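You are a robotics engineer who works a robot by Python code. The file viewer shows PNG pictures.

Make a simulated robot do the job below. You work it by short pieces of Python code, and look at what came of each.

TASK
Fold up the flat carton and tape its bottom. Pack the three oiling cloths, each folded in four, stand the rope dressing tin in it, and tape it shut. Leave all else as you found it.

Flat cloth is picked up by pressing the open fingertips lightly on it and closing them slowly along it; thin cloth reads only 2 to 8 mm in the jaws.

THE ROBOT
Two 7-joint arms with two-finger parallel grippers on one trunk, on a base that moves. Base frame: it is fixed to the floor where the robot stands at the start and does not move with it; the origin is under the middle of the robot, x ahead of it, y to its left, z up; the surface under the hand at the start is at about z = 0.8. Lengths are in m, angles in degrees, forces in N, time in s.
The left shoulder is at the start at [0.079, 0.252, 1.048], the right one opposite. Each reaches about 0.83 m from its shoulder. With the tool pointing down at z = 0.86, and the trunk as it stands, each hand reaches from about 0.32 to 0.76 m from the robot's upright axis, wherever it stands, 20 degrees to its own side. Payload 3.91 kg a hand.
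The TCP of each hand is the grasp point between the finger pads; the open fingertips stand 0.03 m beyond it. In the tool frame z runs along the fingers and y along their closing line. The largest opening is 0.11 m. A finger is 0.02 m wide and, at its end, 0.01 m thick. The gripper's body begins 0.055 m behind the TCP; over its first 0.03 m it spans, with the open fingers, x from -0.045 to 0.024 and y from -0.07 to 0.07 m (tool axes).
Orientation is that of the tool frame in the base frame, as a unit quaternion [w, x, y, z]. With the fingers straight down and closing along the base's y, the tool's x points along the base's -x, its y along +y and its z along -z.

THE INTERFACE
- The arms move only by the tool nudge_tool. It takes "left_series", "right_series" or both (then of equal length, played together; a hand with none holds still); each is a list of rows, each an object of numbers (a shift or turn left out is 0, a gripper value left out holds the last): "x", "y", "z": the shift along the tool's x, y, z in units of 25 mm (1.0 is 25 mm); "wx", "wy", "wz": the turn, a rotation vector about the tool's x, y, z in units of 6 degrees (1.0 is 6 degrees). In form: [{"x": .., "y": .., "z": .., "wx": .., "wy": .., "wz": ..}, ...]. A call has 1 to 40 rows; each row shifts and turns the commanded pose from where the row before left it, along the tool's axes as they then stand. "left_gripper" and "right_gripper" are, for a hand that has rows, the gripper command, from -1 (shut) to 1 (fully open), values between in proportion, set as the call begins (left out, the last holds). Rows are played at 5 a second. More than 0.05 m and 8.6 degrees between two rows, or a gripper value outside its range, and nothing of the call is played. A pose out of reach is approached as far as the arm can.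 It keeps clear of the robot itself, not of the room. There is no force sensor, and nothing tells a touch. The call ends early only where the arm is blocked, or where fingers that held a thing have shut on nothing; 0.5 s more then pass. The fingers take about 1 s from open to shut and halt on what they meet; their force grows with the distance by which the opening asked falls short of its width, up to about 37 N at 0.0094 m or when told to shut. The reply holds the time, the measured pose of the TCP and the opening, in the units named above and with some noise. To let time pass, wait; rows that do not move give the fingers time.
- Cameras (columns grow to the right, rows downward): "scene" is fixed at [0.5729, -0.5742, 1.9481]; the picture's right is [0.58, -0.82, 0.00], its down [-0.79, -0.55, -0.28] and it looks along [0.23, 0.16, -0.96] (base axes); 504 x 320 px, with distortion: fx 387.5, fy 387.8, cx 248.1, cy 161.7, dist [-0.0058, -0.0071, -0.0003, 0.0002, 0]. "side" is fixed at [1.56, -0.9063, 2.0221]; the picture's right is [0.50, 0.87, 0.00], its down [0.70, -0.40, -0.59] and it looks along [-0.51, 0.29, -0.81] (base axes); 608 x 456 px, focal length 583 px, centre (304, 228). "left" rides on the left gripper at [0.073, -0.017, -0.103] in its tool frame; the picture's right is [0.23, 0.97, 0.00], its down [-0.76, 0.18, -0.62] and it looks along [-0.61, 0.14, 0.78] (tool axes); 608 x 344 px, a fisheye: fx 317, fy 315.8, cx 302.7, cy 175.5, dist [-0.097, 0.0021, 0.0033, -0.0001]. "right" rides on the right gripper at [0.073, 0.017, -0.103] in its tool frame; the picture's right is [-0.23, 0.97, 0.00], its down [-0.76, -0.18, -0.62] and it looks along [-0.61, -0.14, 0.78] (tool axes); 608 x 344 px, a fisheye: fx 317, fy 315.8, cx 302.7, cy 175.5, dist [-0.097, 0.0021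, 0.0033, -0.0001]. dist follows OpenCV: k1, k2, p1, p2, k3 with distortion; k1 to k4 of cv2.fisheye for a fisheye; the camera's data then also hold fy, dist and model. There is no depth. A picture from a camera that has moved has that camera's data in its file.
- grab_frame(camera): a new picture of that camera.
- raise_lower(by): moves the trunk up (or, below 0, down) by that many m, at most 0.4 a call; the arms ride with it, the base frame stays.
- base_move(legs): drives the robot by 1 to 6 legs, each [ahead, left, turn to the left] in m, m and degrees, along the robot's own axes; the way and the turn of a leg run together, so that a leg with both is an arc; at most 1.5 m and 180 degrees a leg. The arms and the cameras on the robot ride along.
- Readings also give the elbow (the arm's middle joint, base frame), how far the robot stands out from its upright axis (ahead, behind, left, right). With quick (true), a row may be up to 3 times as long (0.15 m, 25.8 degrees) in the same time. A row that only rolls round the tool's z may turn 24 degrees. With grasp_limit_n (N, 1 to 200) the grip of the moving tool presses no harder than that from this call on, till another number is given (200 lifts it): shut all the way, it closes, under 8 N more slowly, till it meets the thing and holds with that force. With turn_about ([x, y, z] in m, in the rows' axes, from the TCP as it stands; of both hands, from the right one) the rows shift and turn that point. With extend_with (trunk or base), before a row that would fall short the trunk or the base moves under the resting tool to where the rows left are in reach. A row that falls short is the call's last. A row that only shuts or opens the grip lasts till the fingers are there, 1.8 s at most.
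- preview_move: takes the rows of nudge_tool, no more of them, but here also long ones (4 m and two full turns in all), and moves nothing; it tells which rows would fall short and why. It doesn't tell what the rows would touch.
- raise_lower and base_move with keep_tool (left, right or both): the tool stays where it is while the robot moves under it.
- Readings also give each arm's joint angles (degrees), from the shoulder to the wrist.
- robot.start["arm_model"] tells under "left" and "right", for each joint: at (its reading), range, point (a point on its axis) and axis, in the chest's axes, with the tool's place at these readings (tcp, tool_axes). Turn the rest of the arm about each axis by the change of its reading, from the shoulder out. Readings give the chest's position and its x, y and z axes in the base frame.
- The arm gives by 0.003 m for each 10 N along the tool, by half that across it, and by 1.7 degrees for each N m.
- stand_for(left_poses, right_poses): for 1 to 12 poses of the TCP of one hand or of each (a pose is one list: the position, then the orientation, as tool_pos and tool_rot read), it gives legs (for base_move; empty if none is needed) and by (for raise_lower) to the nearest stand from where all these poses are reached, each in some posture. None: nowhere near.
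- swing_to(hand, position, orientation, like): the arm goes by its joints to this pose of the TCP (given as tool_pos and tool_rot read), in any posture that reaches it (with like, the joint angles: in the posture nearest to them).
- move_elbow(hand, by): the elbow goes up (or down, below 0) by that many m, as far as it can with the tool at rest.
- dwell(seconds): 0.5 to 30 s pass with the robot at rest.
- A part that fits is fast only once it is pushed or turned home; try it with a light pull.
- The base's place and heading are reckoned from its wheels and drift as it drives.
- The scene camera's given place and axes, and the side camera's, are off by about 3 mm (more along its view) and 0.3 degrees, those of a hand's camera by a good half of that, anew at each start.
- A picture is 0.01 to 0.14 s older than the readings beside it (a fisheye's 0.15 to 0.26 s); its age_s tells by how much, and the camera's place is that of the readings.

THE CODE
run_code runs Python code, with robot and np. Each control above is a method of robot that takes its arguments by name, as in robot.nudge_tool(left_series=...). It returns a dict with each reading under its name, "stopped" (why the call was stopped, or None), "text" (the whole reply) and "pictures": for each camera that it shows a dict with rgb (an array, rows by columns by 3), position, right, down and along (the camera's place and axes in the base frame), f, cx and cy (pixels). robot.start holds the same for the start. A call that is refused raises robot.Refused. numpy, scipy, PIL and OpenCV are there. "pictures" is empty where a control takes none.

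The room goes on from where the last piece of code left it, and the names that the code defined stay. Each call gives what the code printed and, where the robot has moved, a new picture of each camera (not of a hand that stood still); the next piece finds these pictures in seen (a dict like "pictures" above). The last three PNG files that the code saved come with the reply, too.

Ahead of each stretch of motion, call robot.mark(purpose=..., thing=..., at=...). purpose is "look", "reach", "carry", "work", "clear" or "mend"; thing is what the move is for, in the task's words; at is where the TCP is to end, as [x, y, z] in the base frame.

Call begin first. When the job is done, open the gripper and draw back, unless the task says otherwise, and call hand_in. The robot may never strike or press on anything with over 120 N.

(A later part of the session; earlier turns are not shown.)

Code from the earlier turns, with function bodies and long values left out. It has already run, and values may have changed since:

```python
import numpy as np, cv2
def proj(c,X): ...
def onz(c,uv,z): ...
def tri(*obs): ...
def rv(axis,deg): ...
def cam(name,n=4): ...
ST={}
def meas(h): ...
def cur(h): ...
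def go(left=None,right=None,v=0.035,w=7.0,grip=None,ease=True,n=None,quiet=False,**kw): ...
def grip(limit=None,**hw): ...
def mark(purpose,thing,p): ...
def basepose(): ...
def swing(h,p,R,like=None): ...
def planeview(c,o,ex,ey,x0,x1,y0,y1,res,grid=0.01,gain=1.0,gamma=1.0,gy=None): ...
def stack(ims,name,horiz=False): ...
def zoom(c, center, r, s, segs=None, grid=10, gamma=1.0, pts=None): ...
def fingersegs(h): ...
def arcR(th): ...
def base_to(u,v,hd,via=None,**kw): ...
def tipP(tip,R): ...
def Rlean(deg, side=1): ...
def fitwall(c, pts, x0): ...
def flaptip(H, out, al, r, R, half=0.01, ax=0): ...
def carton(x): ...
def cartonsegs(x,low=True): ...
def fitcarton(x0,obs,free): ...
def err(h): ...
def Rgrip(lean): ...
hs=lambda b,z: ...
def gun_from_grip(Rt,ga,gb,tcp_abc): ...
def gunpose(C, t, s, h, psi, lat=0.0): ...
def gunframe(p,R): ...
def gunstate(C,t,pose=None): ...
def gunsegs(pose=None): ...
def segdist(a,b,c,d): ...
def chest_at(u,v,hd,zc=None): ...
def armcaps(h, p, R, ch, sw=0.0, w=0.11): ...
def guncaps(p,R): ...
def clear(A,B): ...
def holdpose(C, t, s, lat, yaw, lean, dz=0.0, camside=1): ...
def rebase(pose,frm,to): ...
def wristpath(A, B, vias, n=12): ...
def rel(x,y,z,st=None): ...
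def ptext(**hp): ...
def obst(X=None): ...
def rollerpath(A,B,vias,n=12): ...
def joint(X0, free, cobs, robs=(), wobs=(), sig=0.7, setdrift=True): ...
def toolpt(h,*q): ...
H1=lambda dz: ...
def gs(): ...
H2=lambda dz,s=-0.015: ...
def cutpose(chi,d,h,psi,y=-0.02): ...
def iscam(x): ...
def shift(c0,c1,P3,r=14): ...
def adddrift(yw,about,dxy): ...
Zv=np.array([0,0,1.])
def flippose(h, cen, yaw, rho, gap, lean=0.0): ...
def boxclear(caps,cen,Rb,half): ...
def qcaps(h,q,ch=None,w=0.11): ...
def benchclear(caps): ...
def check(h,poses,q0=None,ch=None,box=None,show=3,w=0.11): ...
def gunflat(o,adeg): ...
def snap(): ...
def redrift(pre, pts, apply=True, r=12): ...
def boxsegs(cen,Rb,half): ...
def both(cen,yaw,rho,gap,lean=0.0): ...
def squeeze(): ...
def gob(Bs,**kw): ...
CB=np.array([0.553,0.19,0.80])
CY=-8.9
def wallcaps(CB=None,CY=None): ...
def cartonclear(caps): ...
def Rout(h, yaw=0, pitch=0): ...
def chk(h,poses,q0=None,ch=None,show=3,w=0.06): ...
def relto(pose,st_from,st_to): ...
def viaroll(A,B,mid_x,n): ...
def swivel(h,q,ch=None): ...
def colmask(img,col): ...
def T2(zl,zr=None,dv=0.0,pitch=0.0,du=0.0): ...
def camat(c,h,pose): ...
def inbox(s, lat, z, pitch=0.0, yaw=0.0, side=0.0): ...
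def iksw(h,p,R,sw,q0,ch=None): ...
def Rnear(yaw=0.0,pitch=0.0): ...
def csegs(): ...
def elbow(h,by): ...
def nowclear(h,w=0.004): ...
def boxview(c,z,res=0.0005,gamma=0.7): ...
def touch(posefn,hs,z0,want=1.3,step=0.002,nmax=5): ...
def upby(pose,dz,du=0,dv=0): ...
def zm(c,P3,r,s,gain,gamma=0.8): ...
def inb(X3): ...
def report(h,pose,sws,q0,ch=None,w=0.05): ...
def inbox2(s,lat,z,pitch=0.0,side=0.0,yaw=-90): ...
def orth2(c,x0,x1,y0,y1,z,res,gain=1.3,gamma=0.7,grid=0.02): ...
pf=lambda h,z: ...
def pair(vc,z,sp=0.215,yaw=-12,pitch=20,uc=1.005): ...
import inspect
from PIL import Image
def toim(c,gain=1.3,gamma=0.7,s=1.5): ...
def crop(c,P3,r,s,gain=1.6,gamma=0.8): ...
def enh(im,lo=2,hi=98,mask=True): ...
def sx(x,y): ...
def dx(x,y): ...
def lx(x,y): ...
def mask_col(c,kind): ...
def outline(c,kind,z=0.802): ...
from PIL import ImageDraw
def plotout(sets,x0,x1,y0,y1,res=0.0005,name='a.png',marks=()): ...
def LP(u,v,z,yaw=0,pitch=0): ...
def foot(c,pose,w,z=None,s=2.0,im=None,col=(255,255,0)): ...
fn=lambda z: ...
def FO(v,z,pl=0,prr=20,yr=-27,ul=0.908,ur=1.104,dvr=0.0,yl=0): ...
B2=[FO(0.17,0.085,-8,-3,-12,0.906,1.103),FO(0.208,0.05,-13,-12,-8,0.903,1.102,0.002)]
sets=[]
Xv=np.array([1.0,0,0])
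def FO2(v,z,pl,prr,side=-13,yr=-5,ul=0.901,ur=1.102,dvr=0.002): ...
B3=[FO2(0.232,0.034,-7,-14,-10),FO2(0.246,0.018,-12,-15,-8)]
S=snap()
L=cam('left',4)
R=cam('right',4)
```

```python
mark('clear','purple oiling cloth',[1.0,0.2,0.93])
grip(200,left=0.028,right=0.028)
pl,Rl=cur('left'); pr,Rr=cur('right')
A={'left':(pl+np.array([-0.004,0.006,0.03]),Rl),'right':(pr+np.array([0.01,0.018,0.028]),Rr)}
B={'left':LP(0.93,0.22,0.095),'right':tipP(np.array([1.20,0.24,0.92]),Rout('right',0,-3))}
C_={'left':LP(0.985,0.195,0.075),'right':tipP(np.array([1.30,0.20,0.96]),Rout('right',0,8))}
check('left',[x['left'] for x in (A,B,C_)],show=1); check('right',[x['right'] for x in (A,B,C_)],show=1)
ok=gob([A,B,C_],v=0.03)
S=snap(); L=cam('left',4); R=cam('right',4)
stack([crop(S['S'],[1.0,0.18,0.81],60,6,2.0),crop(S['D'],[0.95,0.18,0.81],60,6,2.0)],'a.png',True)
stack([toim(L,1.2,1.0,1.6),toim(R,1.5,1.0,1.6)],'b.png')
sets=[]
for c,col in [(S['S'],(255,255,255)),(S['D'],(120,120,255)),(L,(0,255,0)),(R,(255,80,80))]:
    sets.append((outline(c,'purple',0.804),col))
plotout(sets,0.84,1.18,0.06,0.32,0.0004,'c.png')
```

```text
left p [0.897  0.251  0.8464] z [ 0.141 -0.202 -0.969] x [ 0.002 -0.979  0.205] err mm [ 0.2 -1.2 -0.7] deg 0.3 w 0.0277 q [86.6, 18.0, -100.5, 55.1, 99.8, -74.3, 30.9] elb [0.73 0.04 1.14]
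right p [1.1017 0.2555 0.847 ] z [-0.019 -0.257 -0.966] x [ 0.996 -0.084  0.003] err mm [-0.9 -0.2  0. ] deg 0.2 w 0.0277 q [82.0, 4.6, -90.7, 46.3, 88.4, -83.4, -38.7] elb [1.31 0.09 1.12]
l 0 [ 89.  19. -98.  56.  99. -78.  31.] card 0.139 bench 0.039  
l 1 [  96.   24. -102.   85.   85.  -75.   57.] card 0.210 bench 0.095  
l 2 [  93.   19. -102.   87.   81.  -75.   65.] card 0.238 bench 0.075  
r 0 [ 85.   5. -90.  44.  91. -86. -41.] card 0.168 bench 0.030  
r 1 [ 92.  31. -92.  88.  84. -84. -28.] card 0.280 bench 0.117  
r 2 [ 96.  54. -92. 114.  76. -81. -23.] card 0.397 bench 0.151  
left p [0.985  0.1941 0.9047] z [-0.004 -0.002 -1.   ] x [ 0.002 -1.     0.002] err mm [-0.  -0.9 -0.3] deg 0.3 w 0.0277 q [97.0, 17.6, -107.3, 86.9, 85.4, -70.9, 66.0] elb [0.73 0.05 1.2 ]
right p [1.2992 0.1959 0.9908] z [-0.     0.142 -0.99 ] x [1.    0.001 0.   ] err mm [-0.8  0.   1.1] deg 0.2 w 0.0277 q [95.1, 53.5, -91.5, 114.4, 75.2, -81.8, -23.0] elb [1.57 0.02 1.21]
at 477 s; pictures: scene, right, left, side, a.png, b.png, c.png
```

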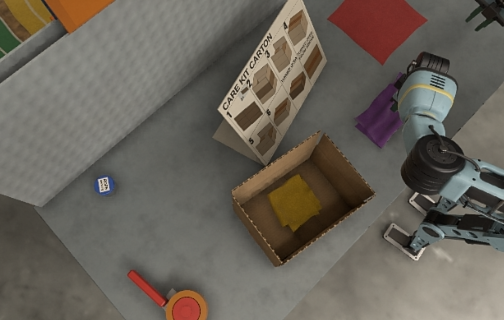

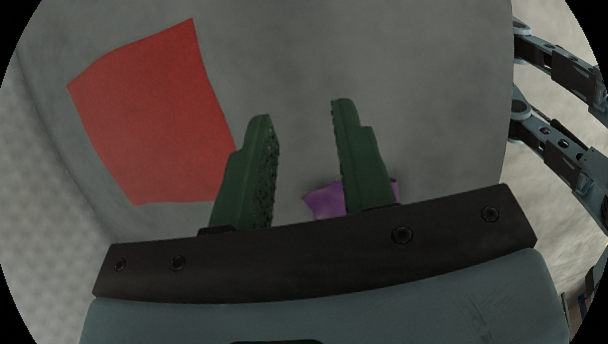

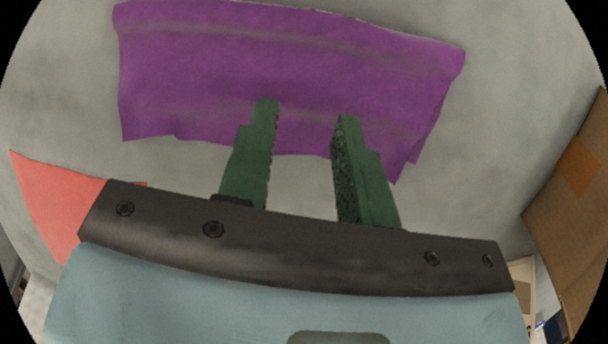

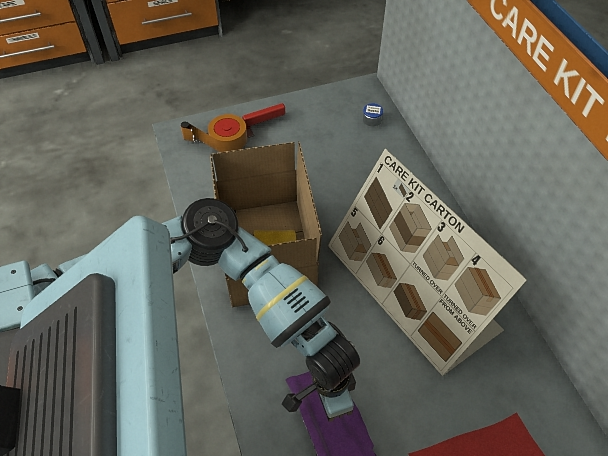

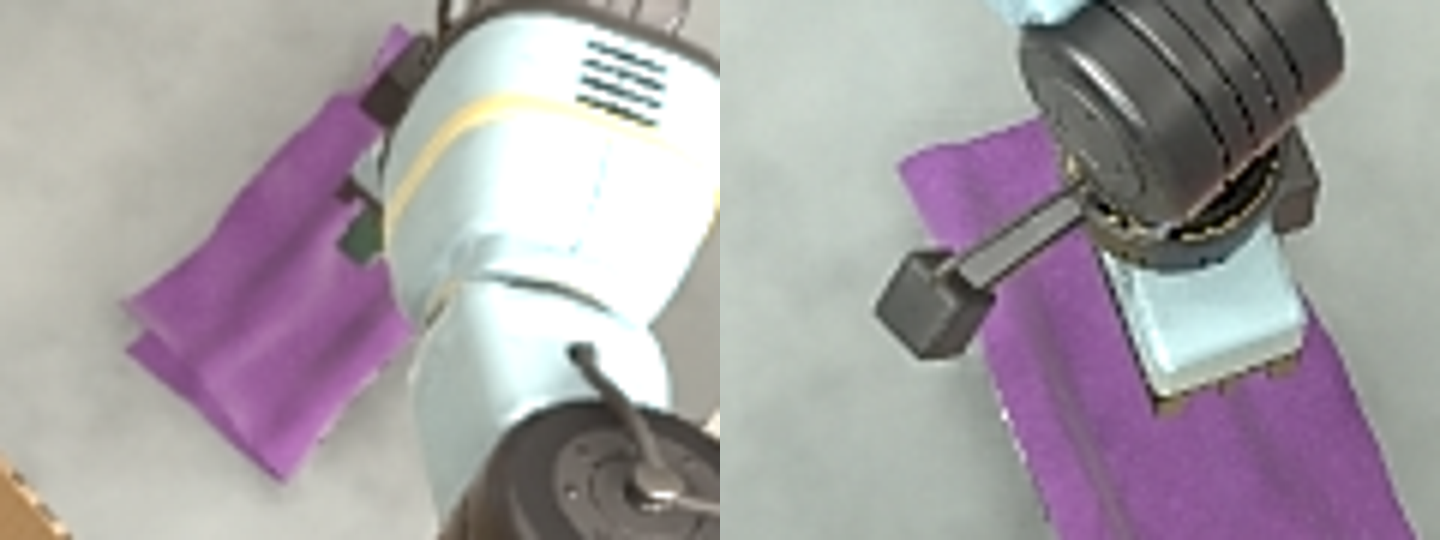

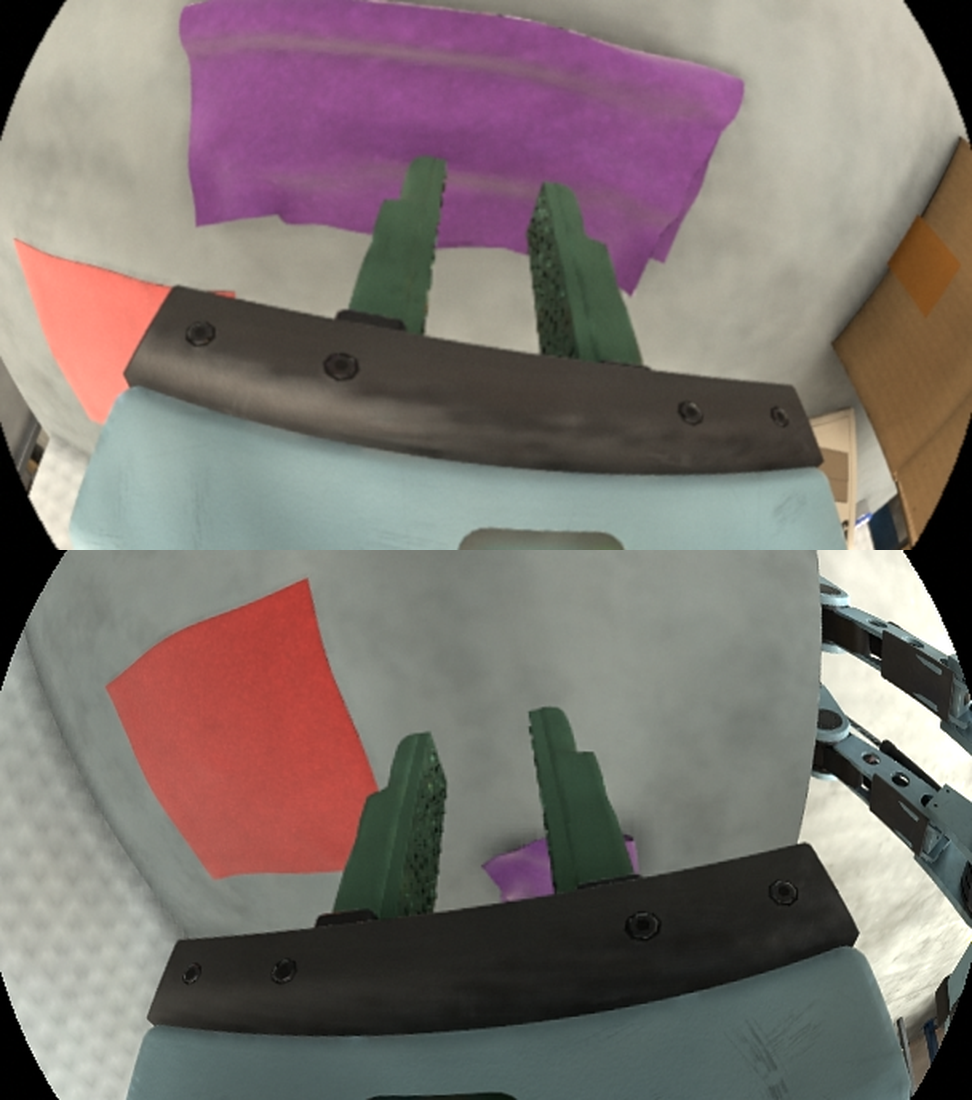

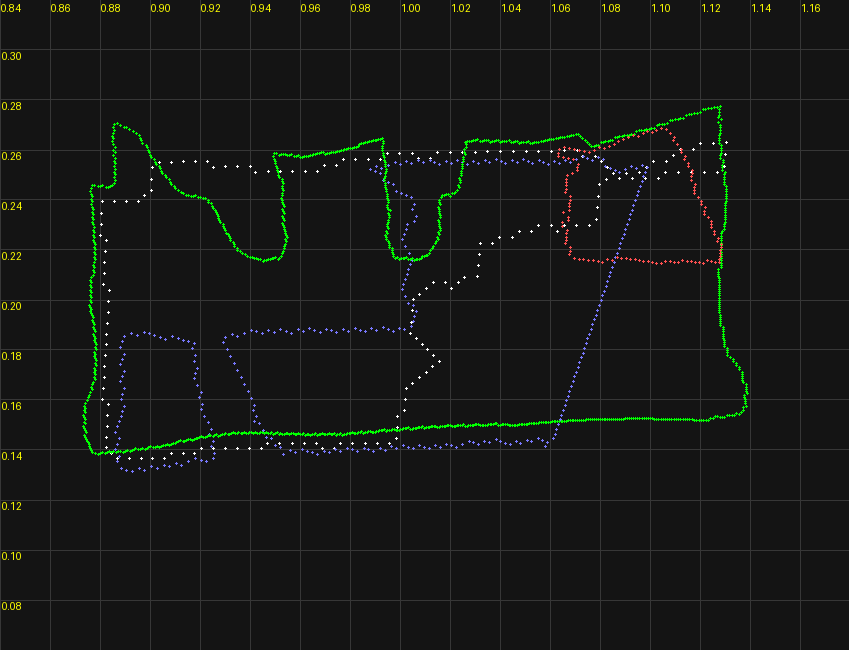

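```python
fn=lambda z: LP(1.004,0.205,z,2.5,0)
mark('reach','purple oiling cloth',fn(0.003)[0])
go(left=[fn(0.03),fn(0.007)],v=0.02,grip={'left':0.07},grasp_limit_n=200)
go(left=[fn(0.0025)],n=1)
L=cam('left',4); toim(L,1.2,1.0,1.6).save('b.png')
```

```text
left p [1.0048 0.2045 0.8368] z [-0.001 -0.002 -1.   ] x [ 0.039 -0.999  0.002] err mm [ 0.8 -0.5 -0.2] deg 0.3 w 0.0699 q [90.0, 11.2, -109.3, 75.4, 82.7, -66.2, 65.0] elb [0.77 0.05 1.16]
left p [1.0048 0.2045 0.8361] z [-0.003 -0.    -1.   ] x [ 0.041 -0.999  0.   ] err mm [ 0.8 -0.5  3.6] deg 0.2 w 0.0699 q [89.8, 11.1, -109.3, 75.0, 82.6, -66.2, 64.9] elb [0.77 0.05 1.15]
at 479 s; pictures: scene, left, side, b.png
```

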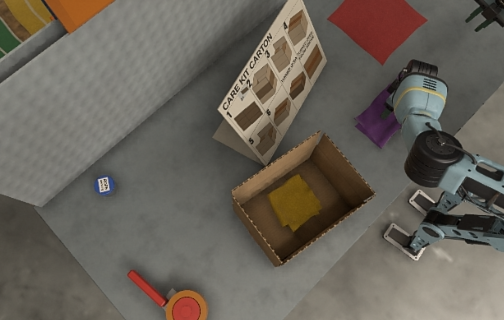

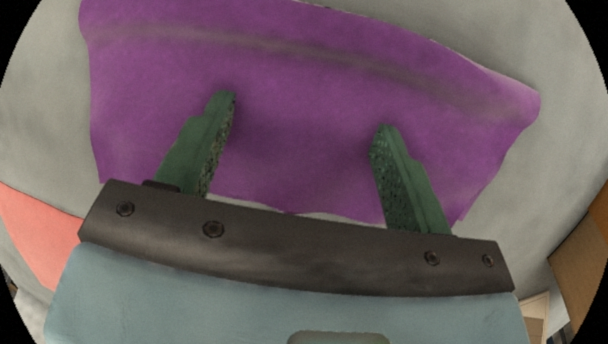

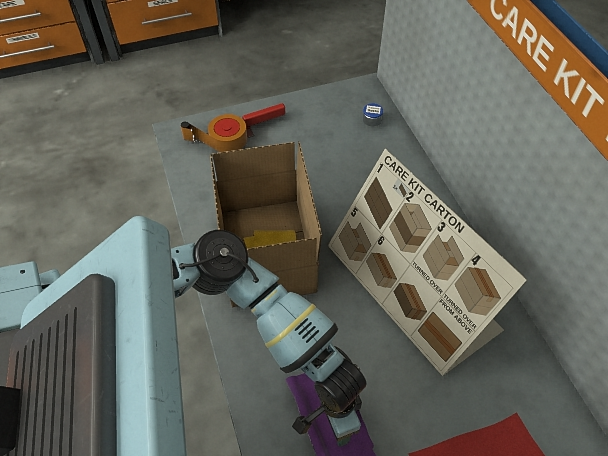

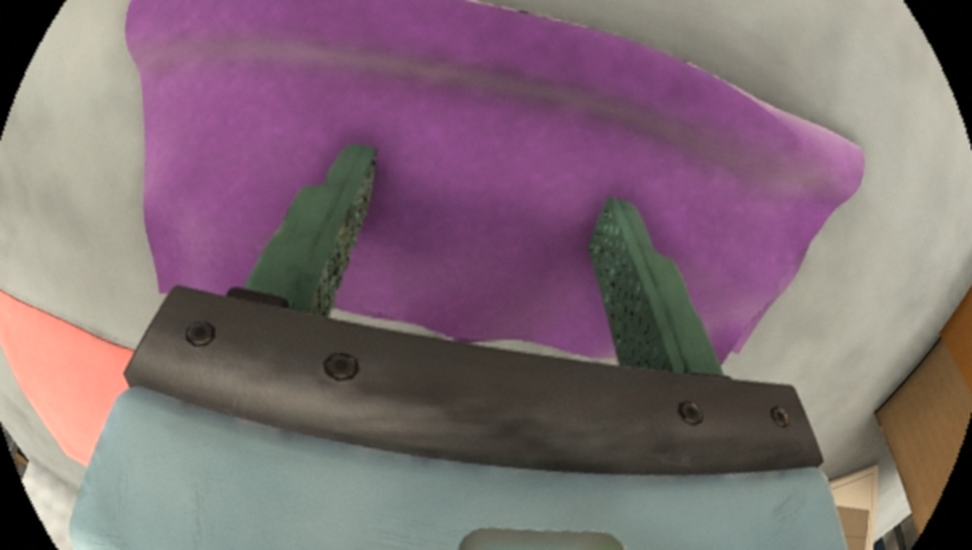

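```python
grip(7.8,left=0.0)
S=snap(); L=cam('left',4); toim(L,1.2,1.0,1.6).save('b.png')
stack([crop(S['S'],[1.0,0.18,0.81],60,6,2.0),crop(S['D'],[0.95,0.18,0.81],60,6,2.0)],'a.png',True)
```

```text
left p [1.0043 0.2049 0.8362] z [ 0.005  0.003 -1.   ] x [ 0.042 -0.999 -0.003] err mm [ 0.3 -0.1  3.7] deg 0.4 w 0.0137 q [89.7, 11.6, -108.9, 75.4, 82.2, -65.9, 65.0] elb [0.77 0.05 1.15]
at 484 s; pictures: scene, left, side, b.png, a.png
```

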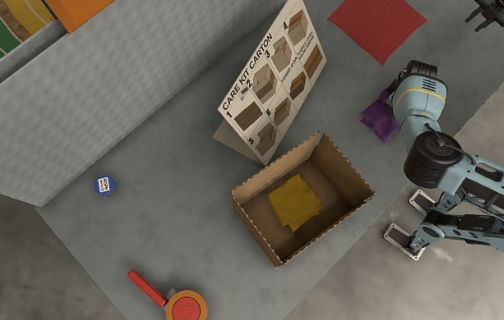

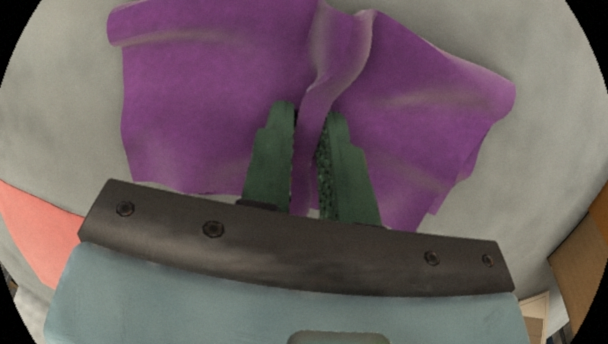

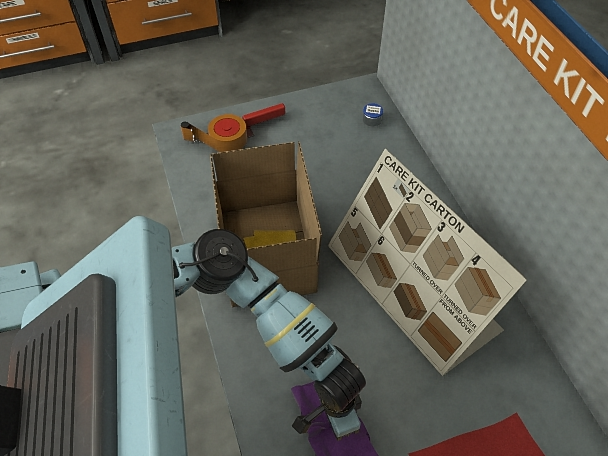

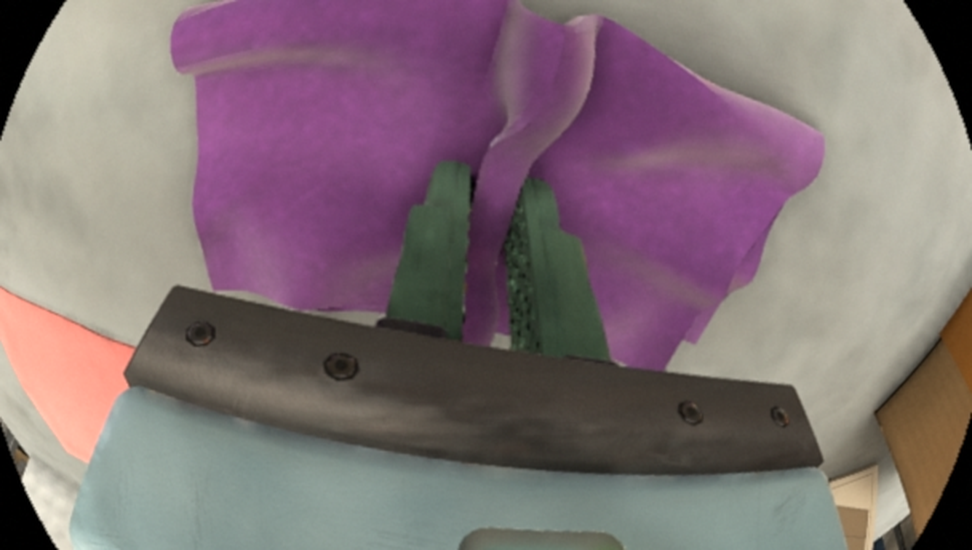

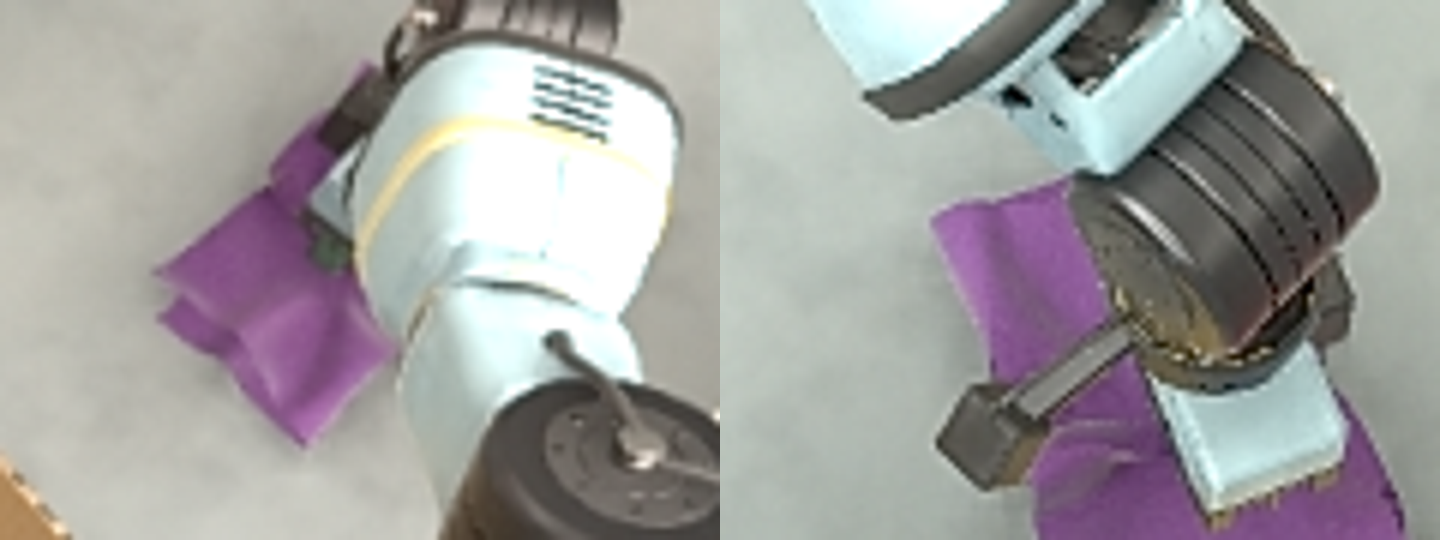

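```python
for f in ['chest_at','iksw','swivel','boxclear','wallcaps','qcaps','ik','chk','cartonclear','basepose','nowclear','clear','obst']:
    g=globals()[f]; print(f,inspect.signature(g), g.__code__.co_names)
print(basepose())
print(inbox(-0.10,0.012,0.16,28,0,-15))
q0=None
m=meas('left')
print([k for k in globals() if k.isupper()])
```

```text
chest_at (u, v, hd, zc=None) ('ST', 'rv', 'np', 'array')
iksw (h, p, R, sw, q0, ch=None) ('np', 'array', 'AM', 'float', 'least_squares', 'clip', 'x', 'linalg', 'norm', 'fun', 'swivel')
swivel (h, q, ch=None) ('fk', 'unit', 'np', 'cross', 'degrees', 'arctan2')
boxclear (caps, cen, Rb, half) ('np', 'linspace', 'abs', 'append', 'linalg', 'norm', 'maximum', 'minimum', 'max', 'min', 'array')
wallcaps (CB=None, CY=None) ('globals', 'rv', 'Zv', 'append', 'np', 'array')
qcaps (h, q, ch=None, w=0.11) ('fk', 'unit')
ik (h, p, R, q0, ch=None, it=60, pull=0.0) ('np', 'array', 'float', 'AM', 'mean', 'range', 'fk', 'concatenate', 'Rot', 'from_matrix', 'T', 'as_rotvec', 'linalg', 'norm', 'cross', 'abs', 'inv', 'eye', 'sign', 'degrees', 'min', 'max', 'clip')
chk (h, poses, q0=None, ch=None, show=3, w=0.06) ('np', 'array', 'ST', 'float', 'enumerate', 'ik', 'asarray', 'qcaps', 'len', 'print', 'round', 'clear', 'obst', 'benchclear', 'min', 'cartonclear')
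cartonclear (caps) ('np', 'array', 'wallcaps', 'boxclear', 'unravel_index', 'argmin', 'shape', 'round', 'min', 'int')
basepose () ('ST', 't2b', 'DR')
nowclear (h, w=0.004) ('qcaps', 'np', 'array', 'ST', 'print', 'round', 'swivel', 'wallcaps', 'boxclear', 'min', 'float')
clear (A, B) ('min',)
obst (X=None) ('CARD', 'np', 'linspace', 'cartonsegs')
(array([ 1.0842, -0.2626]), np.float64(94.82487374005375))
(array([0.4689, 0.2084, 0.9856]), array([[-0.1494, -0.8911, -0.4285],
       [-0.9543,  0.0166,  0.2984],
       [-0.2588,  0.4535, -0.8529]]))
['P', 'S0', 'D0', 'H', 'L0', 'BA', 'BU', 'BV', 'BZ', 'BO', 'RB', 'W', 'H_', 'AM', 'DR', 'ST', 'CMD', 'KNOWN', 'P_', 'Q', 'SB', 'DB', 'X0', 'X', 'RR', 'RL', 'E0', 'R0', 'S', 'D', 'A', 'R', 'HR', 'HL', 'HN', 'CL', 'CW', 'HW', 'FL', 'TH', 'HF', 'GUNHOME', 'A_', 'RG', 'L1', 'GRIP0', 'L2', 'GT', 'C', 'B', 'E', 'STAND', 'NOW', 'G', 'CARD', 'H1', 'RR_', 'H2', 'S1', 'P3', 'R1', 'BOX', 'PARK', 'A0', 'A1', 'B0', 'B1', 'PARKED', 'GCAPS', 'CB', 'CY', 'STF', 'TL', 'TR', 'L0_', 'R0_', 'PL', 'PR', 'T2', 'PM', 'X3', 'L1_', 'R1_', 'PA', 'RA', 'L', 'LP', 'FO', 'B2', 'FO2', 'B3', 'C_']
at 484 s; pictures: none, as the robot has not moved
```

```python
print(ST.keys()); print({k:(v.keys() if hasattr(v,'keys') else type(v)) for k,v in ST.items()})
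q=np.array([89.7, 11.6, -108.9, 75.4, 82.2, -65.9, 65.0])
print(swivel('left',q))
r=iksw('left',*inbox(-0.10,0.012,0.16,28,0,-15),25,q); print(r)
caps=qcaps('left',r[0],None,0.02); print(caps if not hasattr(caps,'keys') else caps.keys())
print(cartonclear(caps))
report('left',inbox(-0.10,0.012,0.16,28,0,-15),[0,10,20,30],q)
```

```text
dict_keys(['stopped', 't', 'left_tool_pos', 'left_tool_rot', 'left_width', 'left_joint angles', 'left_elbow', 'right_tool_pos', 'right_tool_rot', 'right_width', 'right_joint angles', 'right_elbow', 'trunk travel left (down, up)', 'robot x, y, heading', 'stands out', 'chest position', 'chest axes', 'cut short', "left joints allow a turn about the tool's z of", "right joints allow a turn about the tool's z of", 'stopped in row 19 (left hand)', 'left hand out of reach, approached as far as the arm can'])
{'stopped': <class 'NoneType'>, 't': <class 'float'>, 'left_tool_pos': <class 'list'>, 'left_tool_rot': <class 'list'>, 'left_width': <class 'float'>, 'left_joint angles': <class 'list'>, 'left_elbow': <class 'list'>, 'right_tool_pos': <class 'list'>, 'right_tool_rot': <class 'list'>, 'right_width': <class 'float'>, 'right_joint angles': <class 'list'>, 'right_elbow': <class 'list'>, 'trunk travel left (down, up)': <class 'list'>, 'robot x, y, heading': <class 'list'>, 'stands out': <class 'list'>, 'chest position': <class 'list'>, 'chest axes': <class 'list'>, 'cut short': <class 'str'>, "left joints allow a turn about the tool's z of": <class 'list'>, "right joints allow a turn about the tool's z of": <class 'list'>, 'stopped in row 19 (left hand)': <class 'str'>, 'left hand out of reach, approached as far as the arm can': <class 'str'>}
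9.966618535372668
(array([ 120.9771,   64.408 , -132.2974,   84.4985,   66.4525,  -56.1503,   21.9409]), np.float64(1.538940887766715e-11), np.float64(24.999999999940894))
[(array([ 0.8356, -0.2666,  1.2383]), array([ 0.5319, -0.131 ,  1.2702]), 0.06), (array([ 0.5319, -0.131 ,  1.2702]), array([ 0.5391, -0.0211,  1.2226]), 0.055), (array([0.5409, 0.0063, 1.2107]), array([0.5433, 0.043 , 1.1948]), 0.072), (array([0.5503, 0.1517, 1.1476]), array([0.5503, 0.1517, 1.1476]), 0.058), (array([0.5514, 0.1917, 1.038 ]), array([0.4623, 0.1934, 1.0833]), 0.042), (array([0.5203, 0.1056, 1.0528]), array([0.5201, 0.1409, 1.0887]), 0.022), (array([0.4746, 0.2141, 0.9613]), array([0.5067, 0.1917, 1.0252]), 0.01), (array([0.4461, 0.2146, 0.9758]), array([0.4782, 0.1922, 1.0398]), 0.01)]
(np.float64(-0.004), 'N', 5)
    0 [ 81.  69. -76.  84.  53. -71.  12.] 0.0 0 [ 0.53 -0.15  1.19] [0.128, 0.065, 0.067, 0.027, -0.004]
    10 [  99.   69. -101.   84.   58.  -65.   16.] 0.0 10 [ 0.52 -0.15  1.22] [0.141, 0.076, 0.067, 0.027, -0.004]
    20 [ 115.   66. -123.   84.   64.  -59.   20.] 0.0 20 [ 0.53 -0.14  1.25] [0.153, 0.086, 0.067, 0.027, -0.004]
    30 [ 126.   62. -141.   84.   69.  -53.   24.] 0.0 30 [ 0.54 -0.12  1.28] [0.165, 0.096, 0.067, 0.027, -0.004]
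at 484 s; pictures: none, as the robot has not moved
```

```python
def pathrep(pts,sw,ch=None,q0=None,h='left',w=0.02):
    q=np.array(ST[h+'_joint angles']) if q0 is None else q0
    for pt in pts:
        pose=inbox(*pt) if not isinstance(pt[0],np.ndarray) else pt
        q,e,s_=iksw(h,pose[0],pose[1],sw,q,ch)
        caps=qcaps(h,q,ch,w)
        cl=[cartonclear([c]) for c in caps]
        print(pt if not isinstance(pt[0],np.ndarray) else np.round(pt[0],3),np.round(q).astype(int),'e%.3f'%e,'sw%d'%s_,[(round(float(c[0]),3),c[1]) for c in cl[1:6]])
    return q
pts=[(0.21,0.012,0.385,-3,0,-15),(-0.04,0.015,0.385,8,0,-15),(-0.095,0.015,0.28,18,0,-8),(-0.10,0.015,0.17,22,0,-4),(-0.06,0.015,0.145,15,0,-3),(-0.02,0.015,0.125,6,0,-2),(0.02,0.015,0.10,-2,0,-2),(0.055,0.015,0.07,-8,0,-2),(0.072,0.015,0.052,-12,0,-2)]
for sw in (25,35):
    print('sw',sw); pathrep(pts,sw)
ch2=chest_at(0.92,-0.215,92)
print('stand2'); pathrep(pts,25,ch2)
```

```text
sw 25
(0.21, 0.012, 0.385, -3, 0, -15) [ 160   50 -137  108  118  -68   28] e0.000 sw24 [(0.336, 'N'), (0.3, 'N'), (0.31, 'N'), (0.22, 'R'), (0.253, 'N')]
(-0.04, 0.015, 0.385, 8, 0, -15) [ 156   58 -144   78  109  -75   -5] e0.107 sw19 [(0.314, 'N'), (0.283, 'N'), (0.304, 'N'), (0.228, 'N'), (0.238, 'N')]
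(-0.095, 0.015, 0.28, 18, 0, -8) [ 140   58 -140   74   95  -69   -2] e0.000 sw25 [(0.239, 'N'), (0.197, 'N'), (0.205, 'N'), (0.119, 'F'), (0.138, 'N')]
(-0.1, 0.015, 0.17, 22, 0, -4) [ 118   58 -128   72   82  -65    4] e0.000 sw25 [(0.154, 'N'), (0.102, 'N'), (0.109, 'F'), (0.029, 'L'), (0.037, 'N')]
(-0.06, 0.015, 0.145, 15, 0, -3) [ 116   58 -127   74   88  -65    4] e0.000 sw24 [(0.143, 'N'), (0.089, 'N'), (0.094, 'F'), (0.027, 'L'), (0.025, 'N')]
(-0.02, 0.015, 0.125, 6, 0, -2) [ 113   57 -125   74   97  -65    1] e0.000 sw24 [(0.132, 'N'), (0.078, 'N'), (0.081, 'F'), (0.035, 'F'), (0.019, 'N')]
(0.02, 0.015, 0.1, -2, 0, -2) [ 109   57 -123   74  104  -63   -2] e0.000 sw24 [(0.115, 'N'), (0.058, 'N'), (0.064, 'F'), (0.03, 'R'), (0.013, 'N')]
(0.055, 0.015, 0.07, -8, 0, -2) [ 104   56 -120   74  109  -60   -3] e0.000 sw24 [(0.092, 'N'), (0.031, 'N'), (0.045, 'F'), (0.007, 'R'), (0.013, 'N')]
(0.072, 0.015, 0.052, -12, 0, -2) [ 100   55 -118   72  113  -59   -6] e0.000 sw25 [(0.076, 'N'), (0.013, 'N'), (0.037, 'F'), (-0.001, 'R'), (0.013, 'N')]
sw 35
(0.21, 0.012, 0.385, -3, 0, -15) [ 165   47 -144  108  122  -64   25] e0.085 sw30 [(0.348, 'N'), (0.308, 'N'), (0.31, 'N'), (0.22, 'R'), (0.253, 'N')]
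(-0.04, 0.015, 0.385, 8, 0, -15) [ 156   58 -144   78  109  -75   -5] e0.311 sw19 [(0.314, 'N'), (0.283, 'N'), (0.304, 'N'), (0.228, 'N'), (0.238, 'N')]
(-0.095, 0.015, 0.28, 18, 0, -8) [ 141   57 -144   74   97  -68   -2] e0.138 sw27 [(0.242, 'N'), (0.199, 'N'), (0.205, 'N'), (0.119, 'F'), (0.138, 'N')]
(-0.1, 0.015, 0.17, 22, 0, -4) [ 126   54 -142   72   90  -59    5] e0.000 sw35 [(0.166, 'N'), (0.111, 'N'), (0.109, 'F'), (0.029, 'L'), (0.037, 'N')]
(-0.06, 0.015, 0.145, 15, 0, -3) [ 123   54 -141   74   96  -59    4] e0.000 sw34 [(0.155, 'N'), (0.099, 'N'), (0.094, 'F'), (0.027, 'L'), (0.025, 'N')]
(-0.02, 0.015, 0.125, 6, 0, -2) [ 121   53 -139   74  106  -59   -1] e0.000 sw35 [(0.144, 'N'), (0.087, 'N'), (0.081, 'F'), (0.035, 'F'), (0.019, 'N')]
(0.02, 0.015, 0.1, -2, 0, -2) [ 117   53 -137   74  113  -57   -4] e0.000 sw34 [(0.127, 'N'), (0.067, 'N'), (0.064, 'F'), (0.03, 'R'), (0.013, 'N')]
(0.055, 0.015, 0.07, -8, 0, -2) [ 112   52 -135   74  118  -55   -6] e0.000 sw34 [(0.103, 'N'), (0.041, 'N'), (0.045, 'F'), (0.007, 'R'), (0.013, 'N')]
(0.072, 0.015, 0.052, -12, 0, -2) [ 108   52 -133   72  122  -54   -9] e0.000 sw34 [(0.086, 'N'), (0.023, 'N'), (0.037, 'F'), (-0.001, 'R'), (0.013, 'N')]
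stand2
(0.21, 0.012, 0.385, -3, 0, -15) [ 150   41 -113  123  112  -71   63] e0.000 sw25 [(0.326, 'N'), (0.299, 'N'), (0.31, 'N'), (0.22, 'R'), (0.253, 'N')]
(-0.04, 0.015, 0.385, 8, 0, -15) [ 167   62 -140  113  103  -80   29] e0.344 sw14 [(0.313, 'N'), (0.284, 'N'), (0.304, 'N'), (0.228, 'N'), (0.238, 'N')]
(-0.095, 0.015, 0.28, 18, 0, -8) [ 153   62 -144  112   87  -78   32] e0.083 sw20 [(0.247, 'N'), (0.203, 'N'), (0.205, 'N'), (0.119, 'F'), (0.138, 'N')]
(-0.1, 0.015, 0.17, 22, 0, -4) [ 131   61 -138  109   74  -74   39] e0.000 sw24 [(0.167, 'N'), (0.114, 'N'), (0.109, 'F'), (0.029, 'L'), (0.037, 'N')]
(-0.06, 0.015, 0.145, 15, 0, -3) [ 127   59 -135  109   79  -70   40] e0.000 sw24 [(0.153, 'N'), (0.1, 'N'), (0.094, 'F'), (0.027, 'L'), (0.025, 'N')]
(-0.02, 0.015, 0.125, 6, 0, -2) [ 123   58 -133  109   86  -64   38] e0.000 sw25 [(0.141, 'N'), (0.089, 'N'), (0.081, 'F'), (0.035, 'F'), (0.019, 'N')]
(0.02, 0.015, 0.1, -2, 0, -2) [ 118   57 -131  108   90  -58   37] e0.000 sw24 [(0.122, 'N'), (0.069, 'N'), (0.064, 'F'), (0.03, 'R'), (0.013, 'N')]
(0.055, 0.015, 0.07, -8, 0, -2) [ 112   55 -129  107   91  -52   37] e0.000 sw25 [(0.096, 'N'), (0.042, 'N'), (0.045, 'F'), (0.007, 'R'), (0.013, 'N')]
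(0.072, 0.015, 0.052, -12, 0, -2) [ 107   54 -127  105   94  -48   34] e0.000 sw24 [(0.079, 'N'), (0.025, 'N'), (0.037, 'F'), (-0.001, 'R'), (0.013, 'N')]
at 484 s; pictures: none, as the robot has not moved
```

```python
mark('carry','purple oiling cloth',inbox(0.07,0.015,0.055,-15,0,-2)[0])
path=[LP(1.0,0.20,0.08,2.5),LP(0.98,0.195,0.17,1),LP(0.88,0.17,0.30,-4),inbox(0.21,0.012,0.385,-3,0,-15)]
check('left',path,show=1)
ok=go(left=path,v=0.03)
S=snap(); L=cam('left',4); toim(L,1.2,1.0,1.6).save('b.png')
P_=inbox(0.21,0.012,0.32)[0]
stack([crop(S['S'],P_,70,5,2.0),crop(S['D'],P_,90,4,2.0)],'a.png',True)
```

```text
l 0 [  96.   16. -105.   85.   85.  -73.   68.] card 0.242 bench 0.080  
l 1 [ 104.   21. -100.   93.   91.  -80.   67.] card 0.281 bench 0.170  
l 2 [120.  38. -98. 103. 104. -89.  55.] card 0.337 bench 0.300  
l 3 [128.  59. -94. 108. 102. -89.  36.] card 0.346 bench 0.382  
left p [0.759  0.1617 1.2131] z [ 0.09   0.245 -0.965] x [-0.15  -0.955 -0.257] err mm [-0.6 -0.3 -0.8] deg 0.1 w 0.0106 q [123.8, 59.5, -89.2, 108.3, 100.2, -90.8, 35.8] elb [ 0.55 -0.11  1.31]
at 490 s; pictures: scene, left, side, b.png, a.png
```

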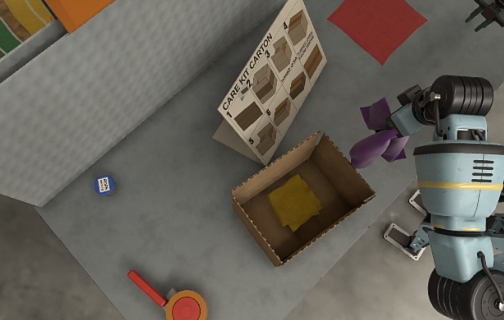

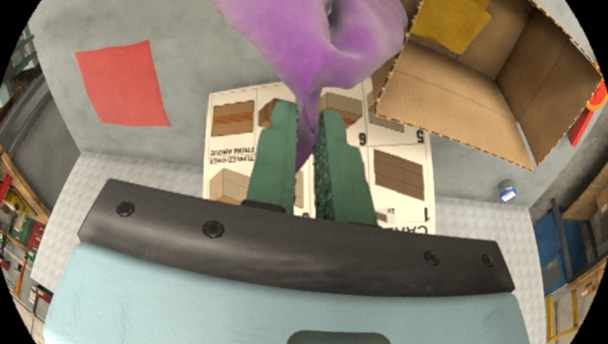

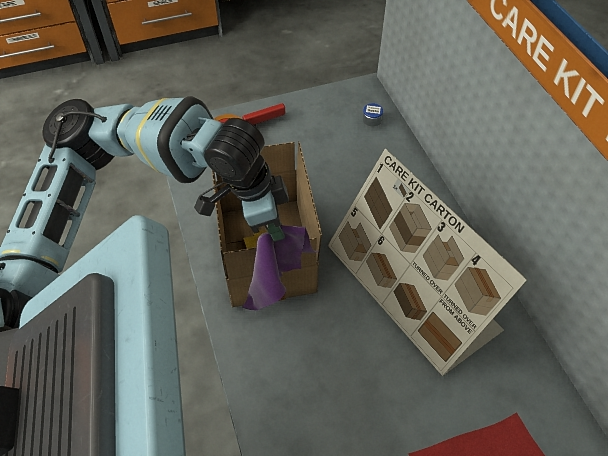

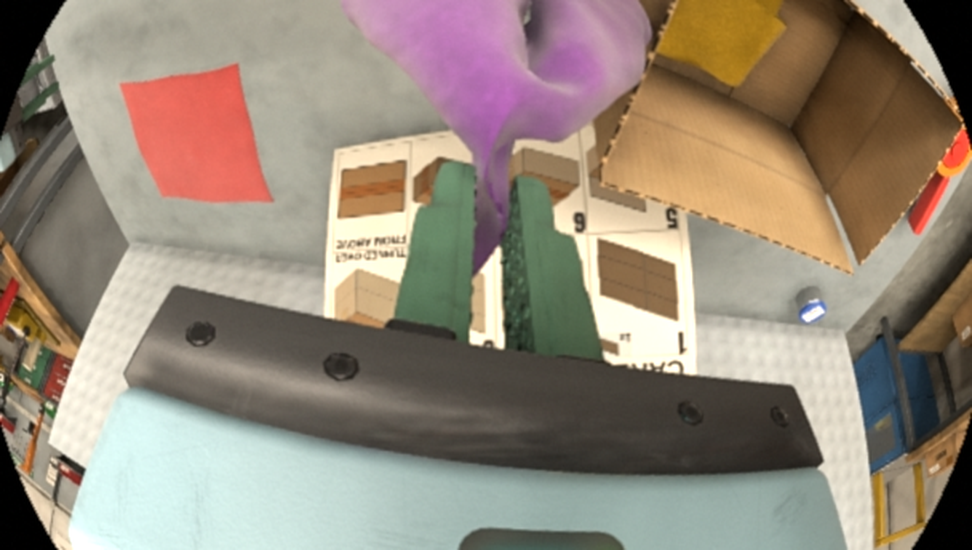

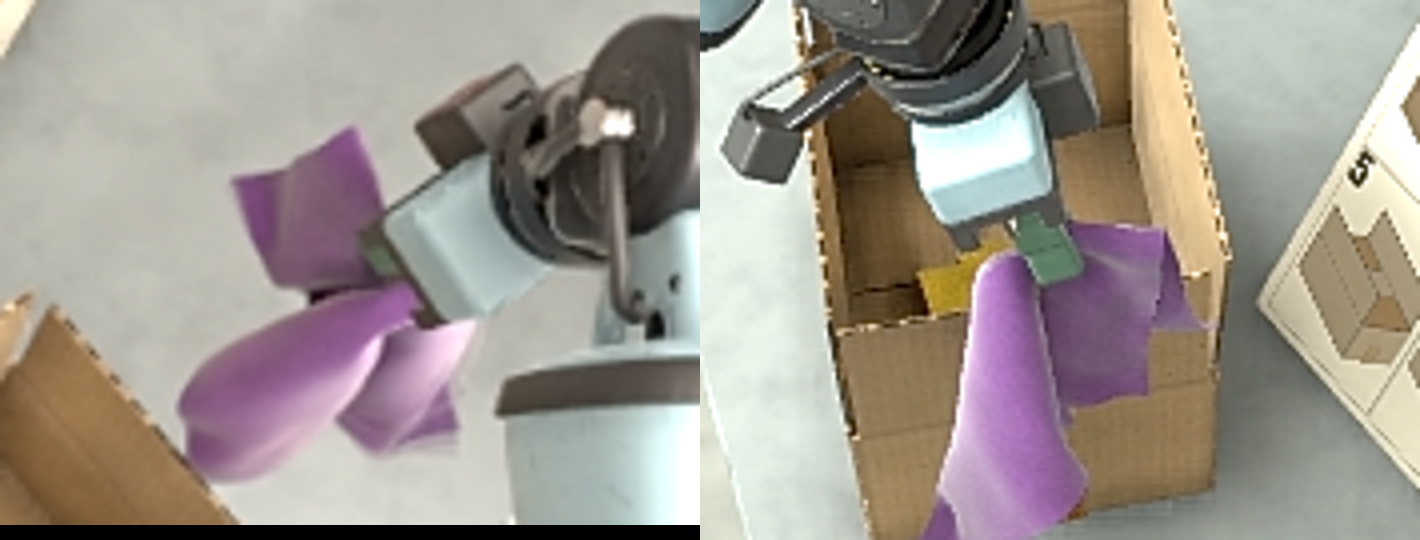

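```python
Sx=cam('scene',10); Dx=cam('side',10)
def cropxy(c,x0,y0,x1,y1,s,gain=1.8,gamma=0.8,grid=10):
    x=np.clip(np.asarray(c['rgb'],float)/255*gain,0,1)**gamma
    im=Image.fromarray((x*255).astype(np.uint8)).crop((x0,y0,x1,y1))
    im=im.resize((im.width*s,im.height*s),Image.BICUBIC); d=ImageDraw.Draw(im)
    for g in range((x0//grid+1)*grid,x1,grid):
        d.line([((g-x0+.5)*s,0),((g-x0+.5)*s,8)],fill=(255,255,0)); d.text(((g-x0)*s,10),str(g),fill=(255,255,0))
    for g in range((y0//grid+1)*grid,y1,grid):
        d.line([(0,(g-y0+.5)*s),(8,(g-y0+.5)*s)],fill=(255,255,0)); d.text((10,(g-y0)*s),str(g),fill=(255,255,0))
    return im
stack([cropxy(Sx,335,85,425,185,8),cropxy(Dx,230,215,320,320,8)],'a.png',True)
```

```text
at 490 s; pictures: a.png
```

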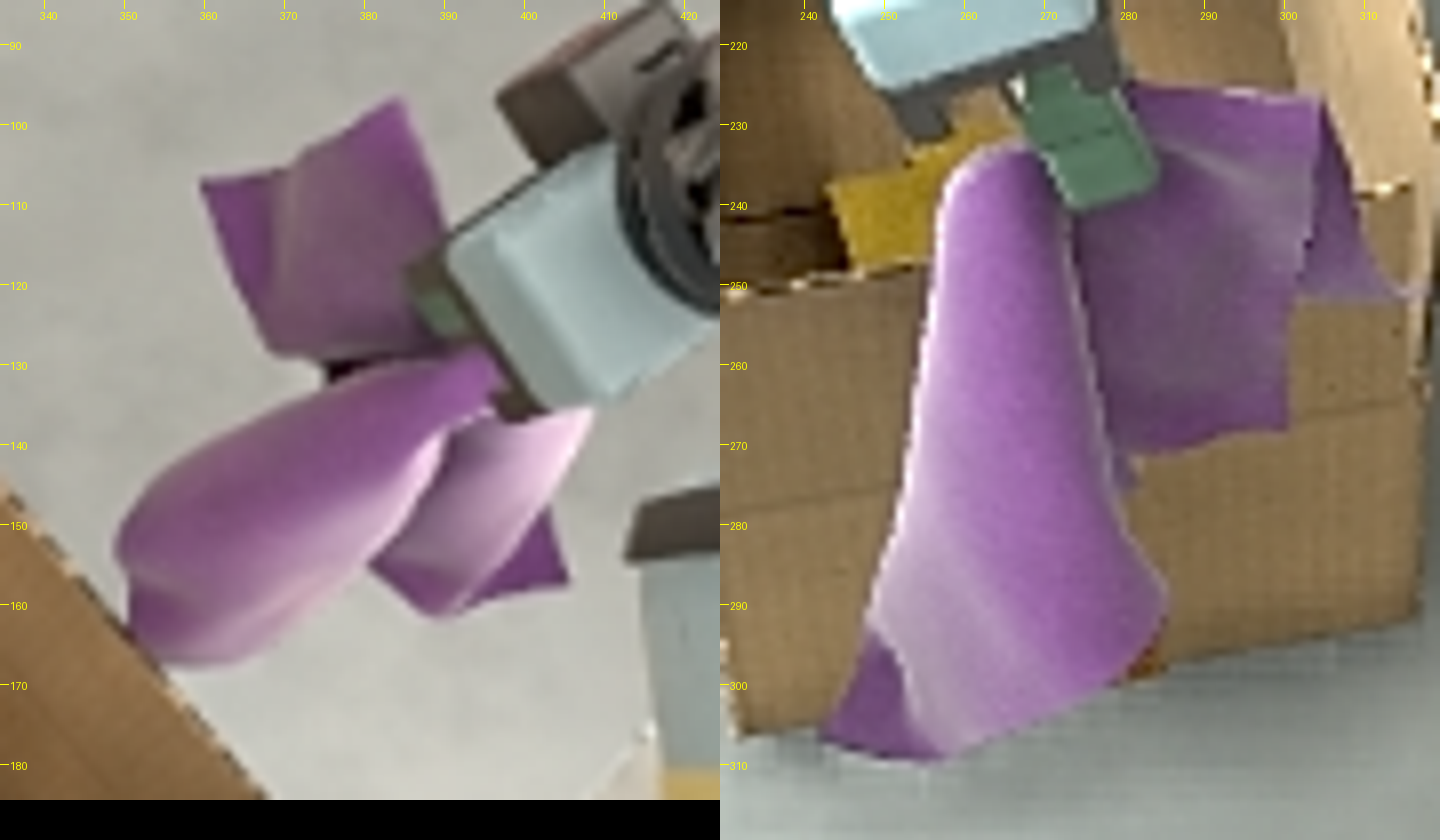

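```python
Rc=rv(Zv,CY)
def box(p): return np.round(Rc.T@(np.asarray(p)-np.array(CB)),3)
pl,Rl=meas('left'); tip=pl+0.03*Rl[:,2]; print('tip',box(tip))
SP={'a':(405,157),'b':(390,162),'c':(408,136),'d':(384,97),'e':(360,107),'f':(368,129),'g':(349,153),'h':(353,166),'i':(381,155),'j':(370,107)}
DP={'A':(242,307),'B':(256,309),'C':(285,289),'D':(304,226),'E':(315,251),'F':(300,268),'G':(281,275),'H':(248,292),'I':(302,250)}
for k,s_ in SP.items():
    for kk,d_ in DP.items():
        p,e=tri((Sx,s_),(Dx,d_))
        if e<0.006 and 0.95<p[2]<1.25: print(k,kk,box(p)-box(tip),round(e,4))
```

```text
tip [0.209 0.012 0.384]
a A [ 0.057 -0.084 -0.166] 0.0023
a H [ 0.043 -0.076 -0.138] 0.0056
b B [ 0.041 -0.064 -0.214] 0.0046
b H [ 0.022 -0.07  -0.174] 0.0006
d D [0.016 0.044 0.013] 0.0
d E [ 0.043  0.055 -0.031] 0.0039
e E [ 0.009  0.069 -0.082] 0.0033
f F [ 0.012  0.031 -0.13 ] 0.0056
g G [-0.031  0.008 -0.215] 0.0049
j D [-0.006  0.048 -0.018] 0.0003
j E [ 0.02   0.06  -0.066] 0.0037
at 490 s; pictures: none, as the robot has not moved
```

```python
def ray(c,uv):
    p=np.asarray(onz(c,uv,0.9)).ravel(); o=np.asarray(c['position'],float); d=p-o; return o,d/np.linalg.norm(d)
for nm,PP,c in (('S',SP,Sx),('D',DP,Dx)):
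    for k,uv in PP.items():
        o,d=ray(c,uv); tt=(tip-o)@d; qq=o+tt*d
        print(nm,k,round(np.linalg.norm(qq-tip),3),box(qq)-box(tip),np.round(Rc.T@d,2))
R=cam('right',4); print(proj(R,tip-np.array([0,0,0.1])))
L=cam('left',6); toim(L,1.0,1.0,2.0).save('b.png')
```

```text
Traceback (most recent call last):
  File "code208", line 2, in ray
    p=np.asarray(onz(c,uv,0.9)).ravel(); o=np.asarray(c['position'],float); d=p-o; return o,d/np.linalg.norm(d)
                 ~~~^^^^^^^^^^
  File "code208", line 2, in ray
    p=np.asarray(onz(c,uv,0.9)).ravel(); o=np.asarray(c['position'],float); d=p-o; return o,d/np.linalg.norm(d)
                 ~~~^^^^^^^^^^
  File "code208", line 2, in ray
    p=np.asarray(onz(c,uv,0.9)).ravel(); o=np.asarray(c['position'],float); d=p-o; return o,d/np.linalg.norm(d)
                 ~~~^^^^^^^^^^
RecursionError: maximum recursion depth exceeded
at 490 s; pictures: none, as the robot has not moved
```

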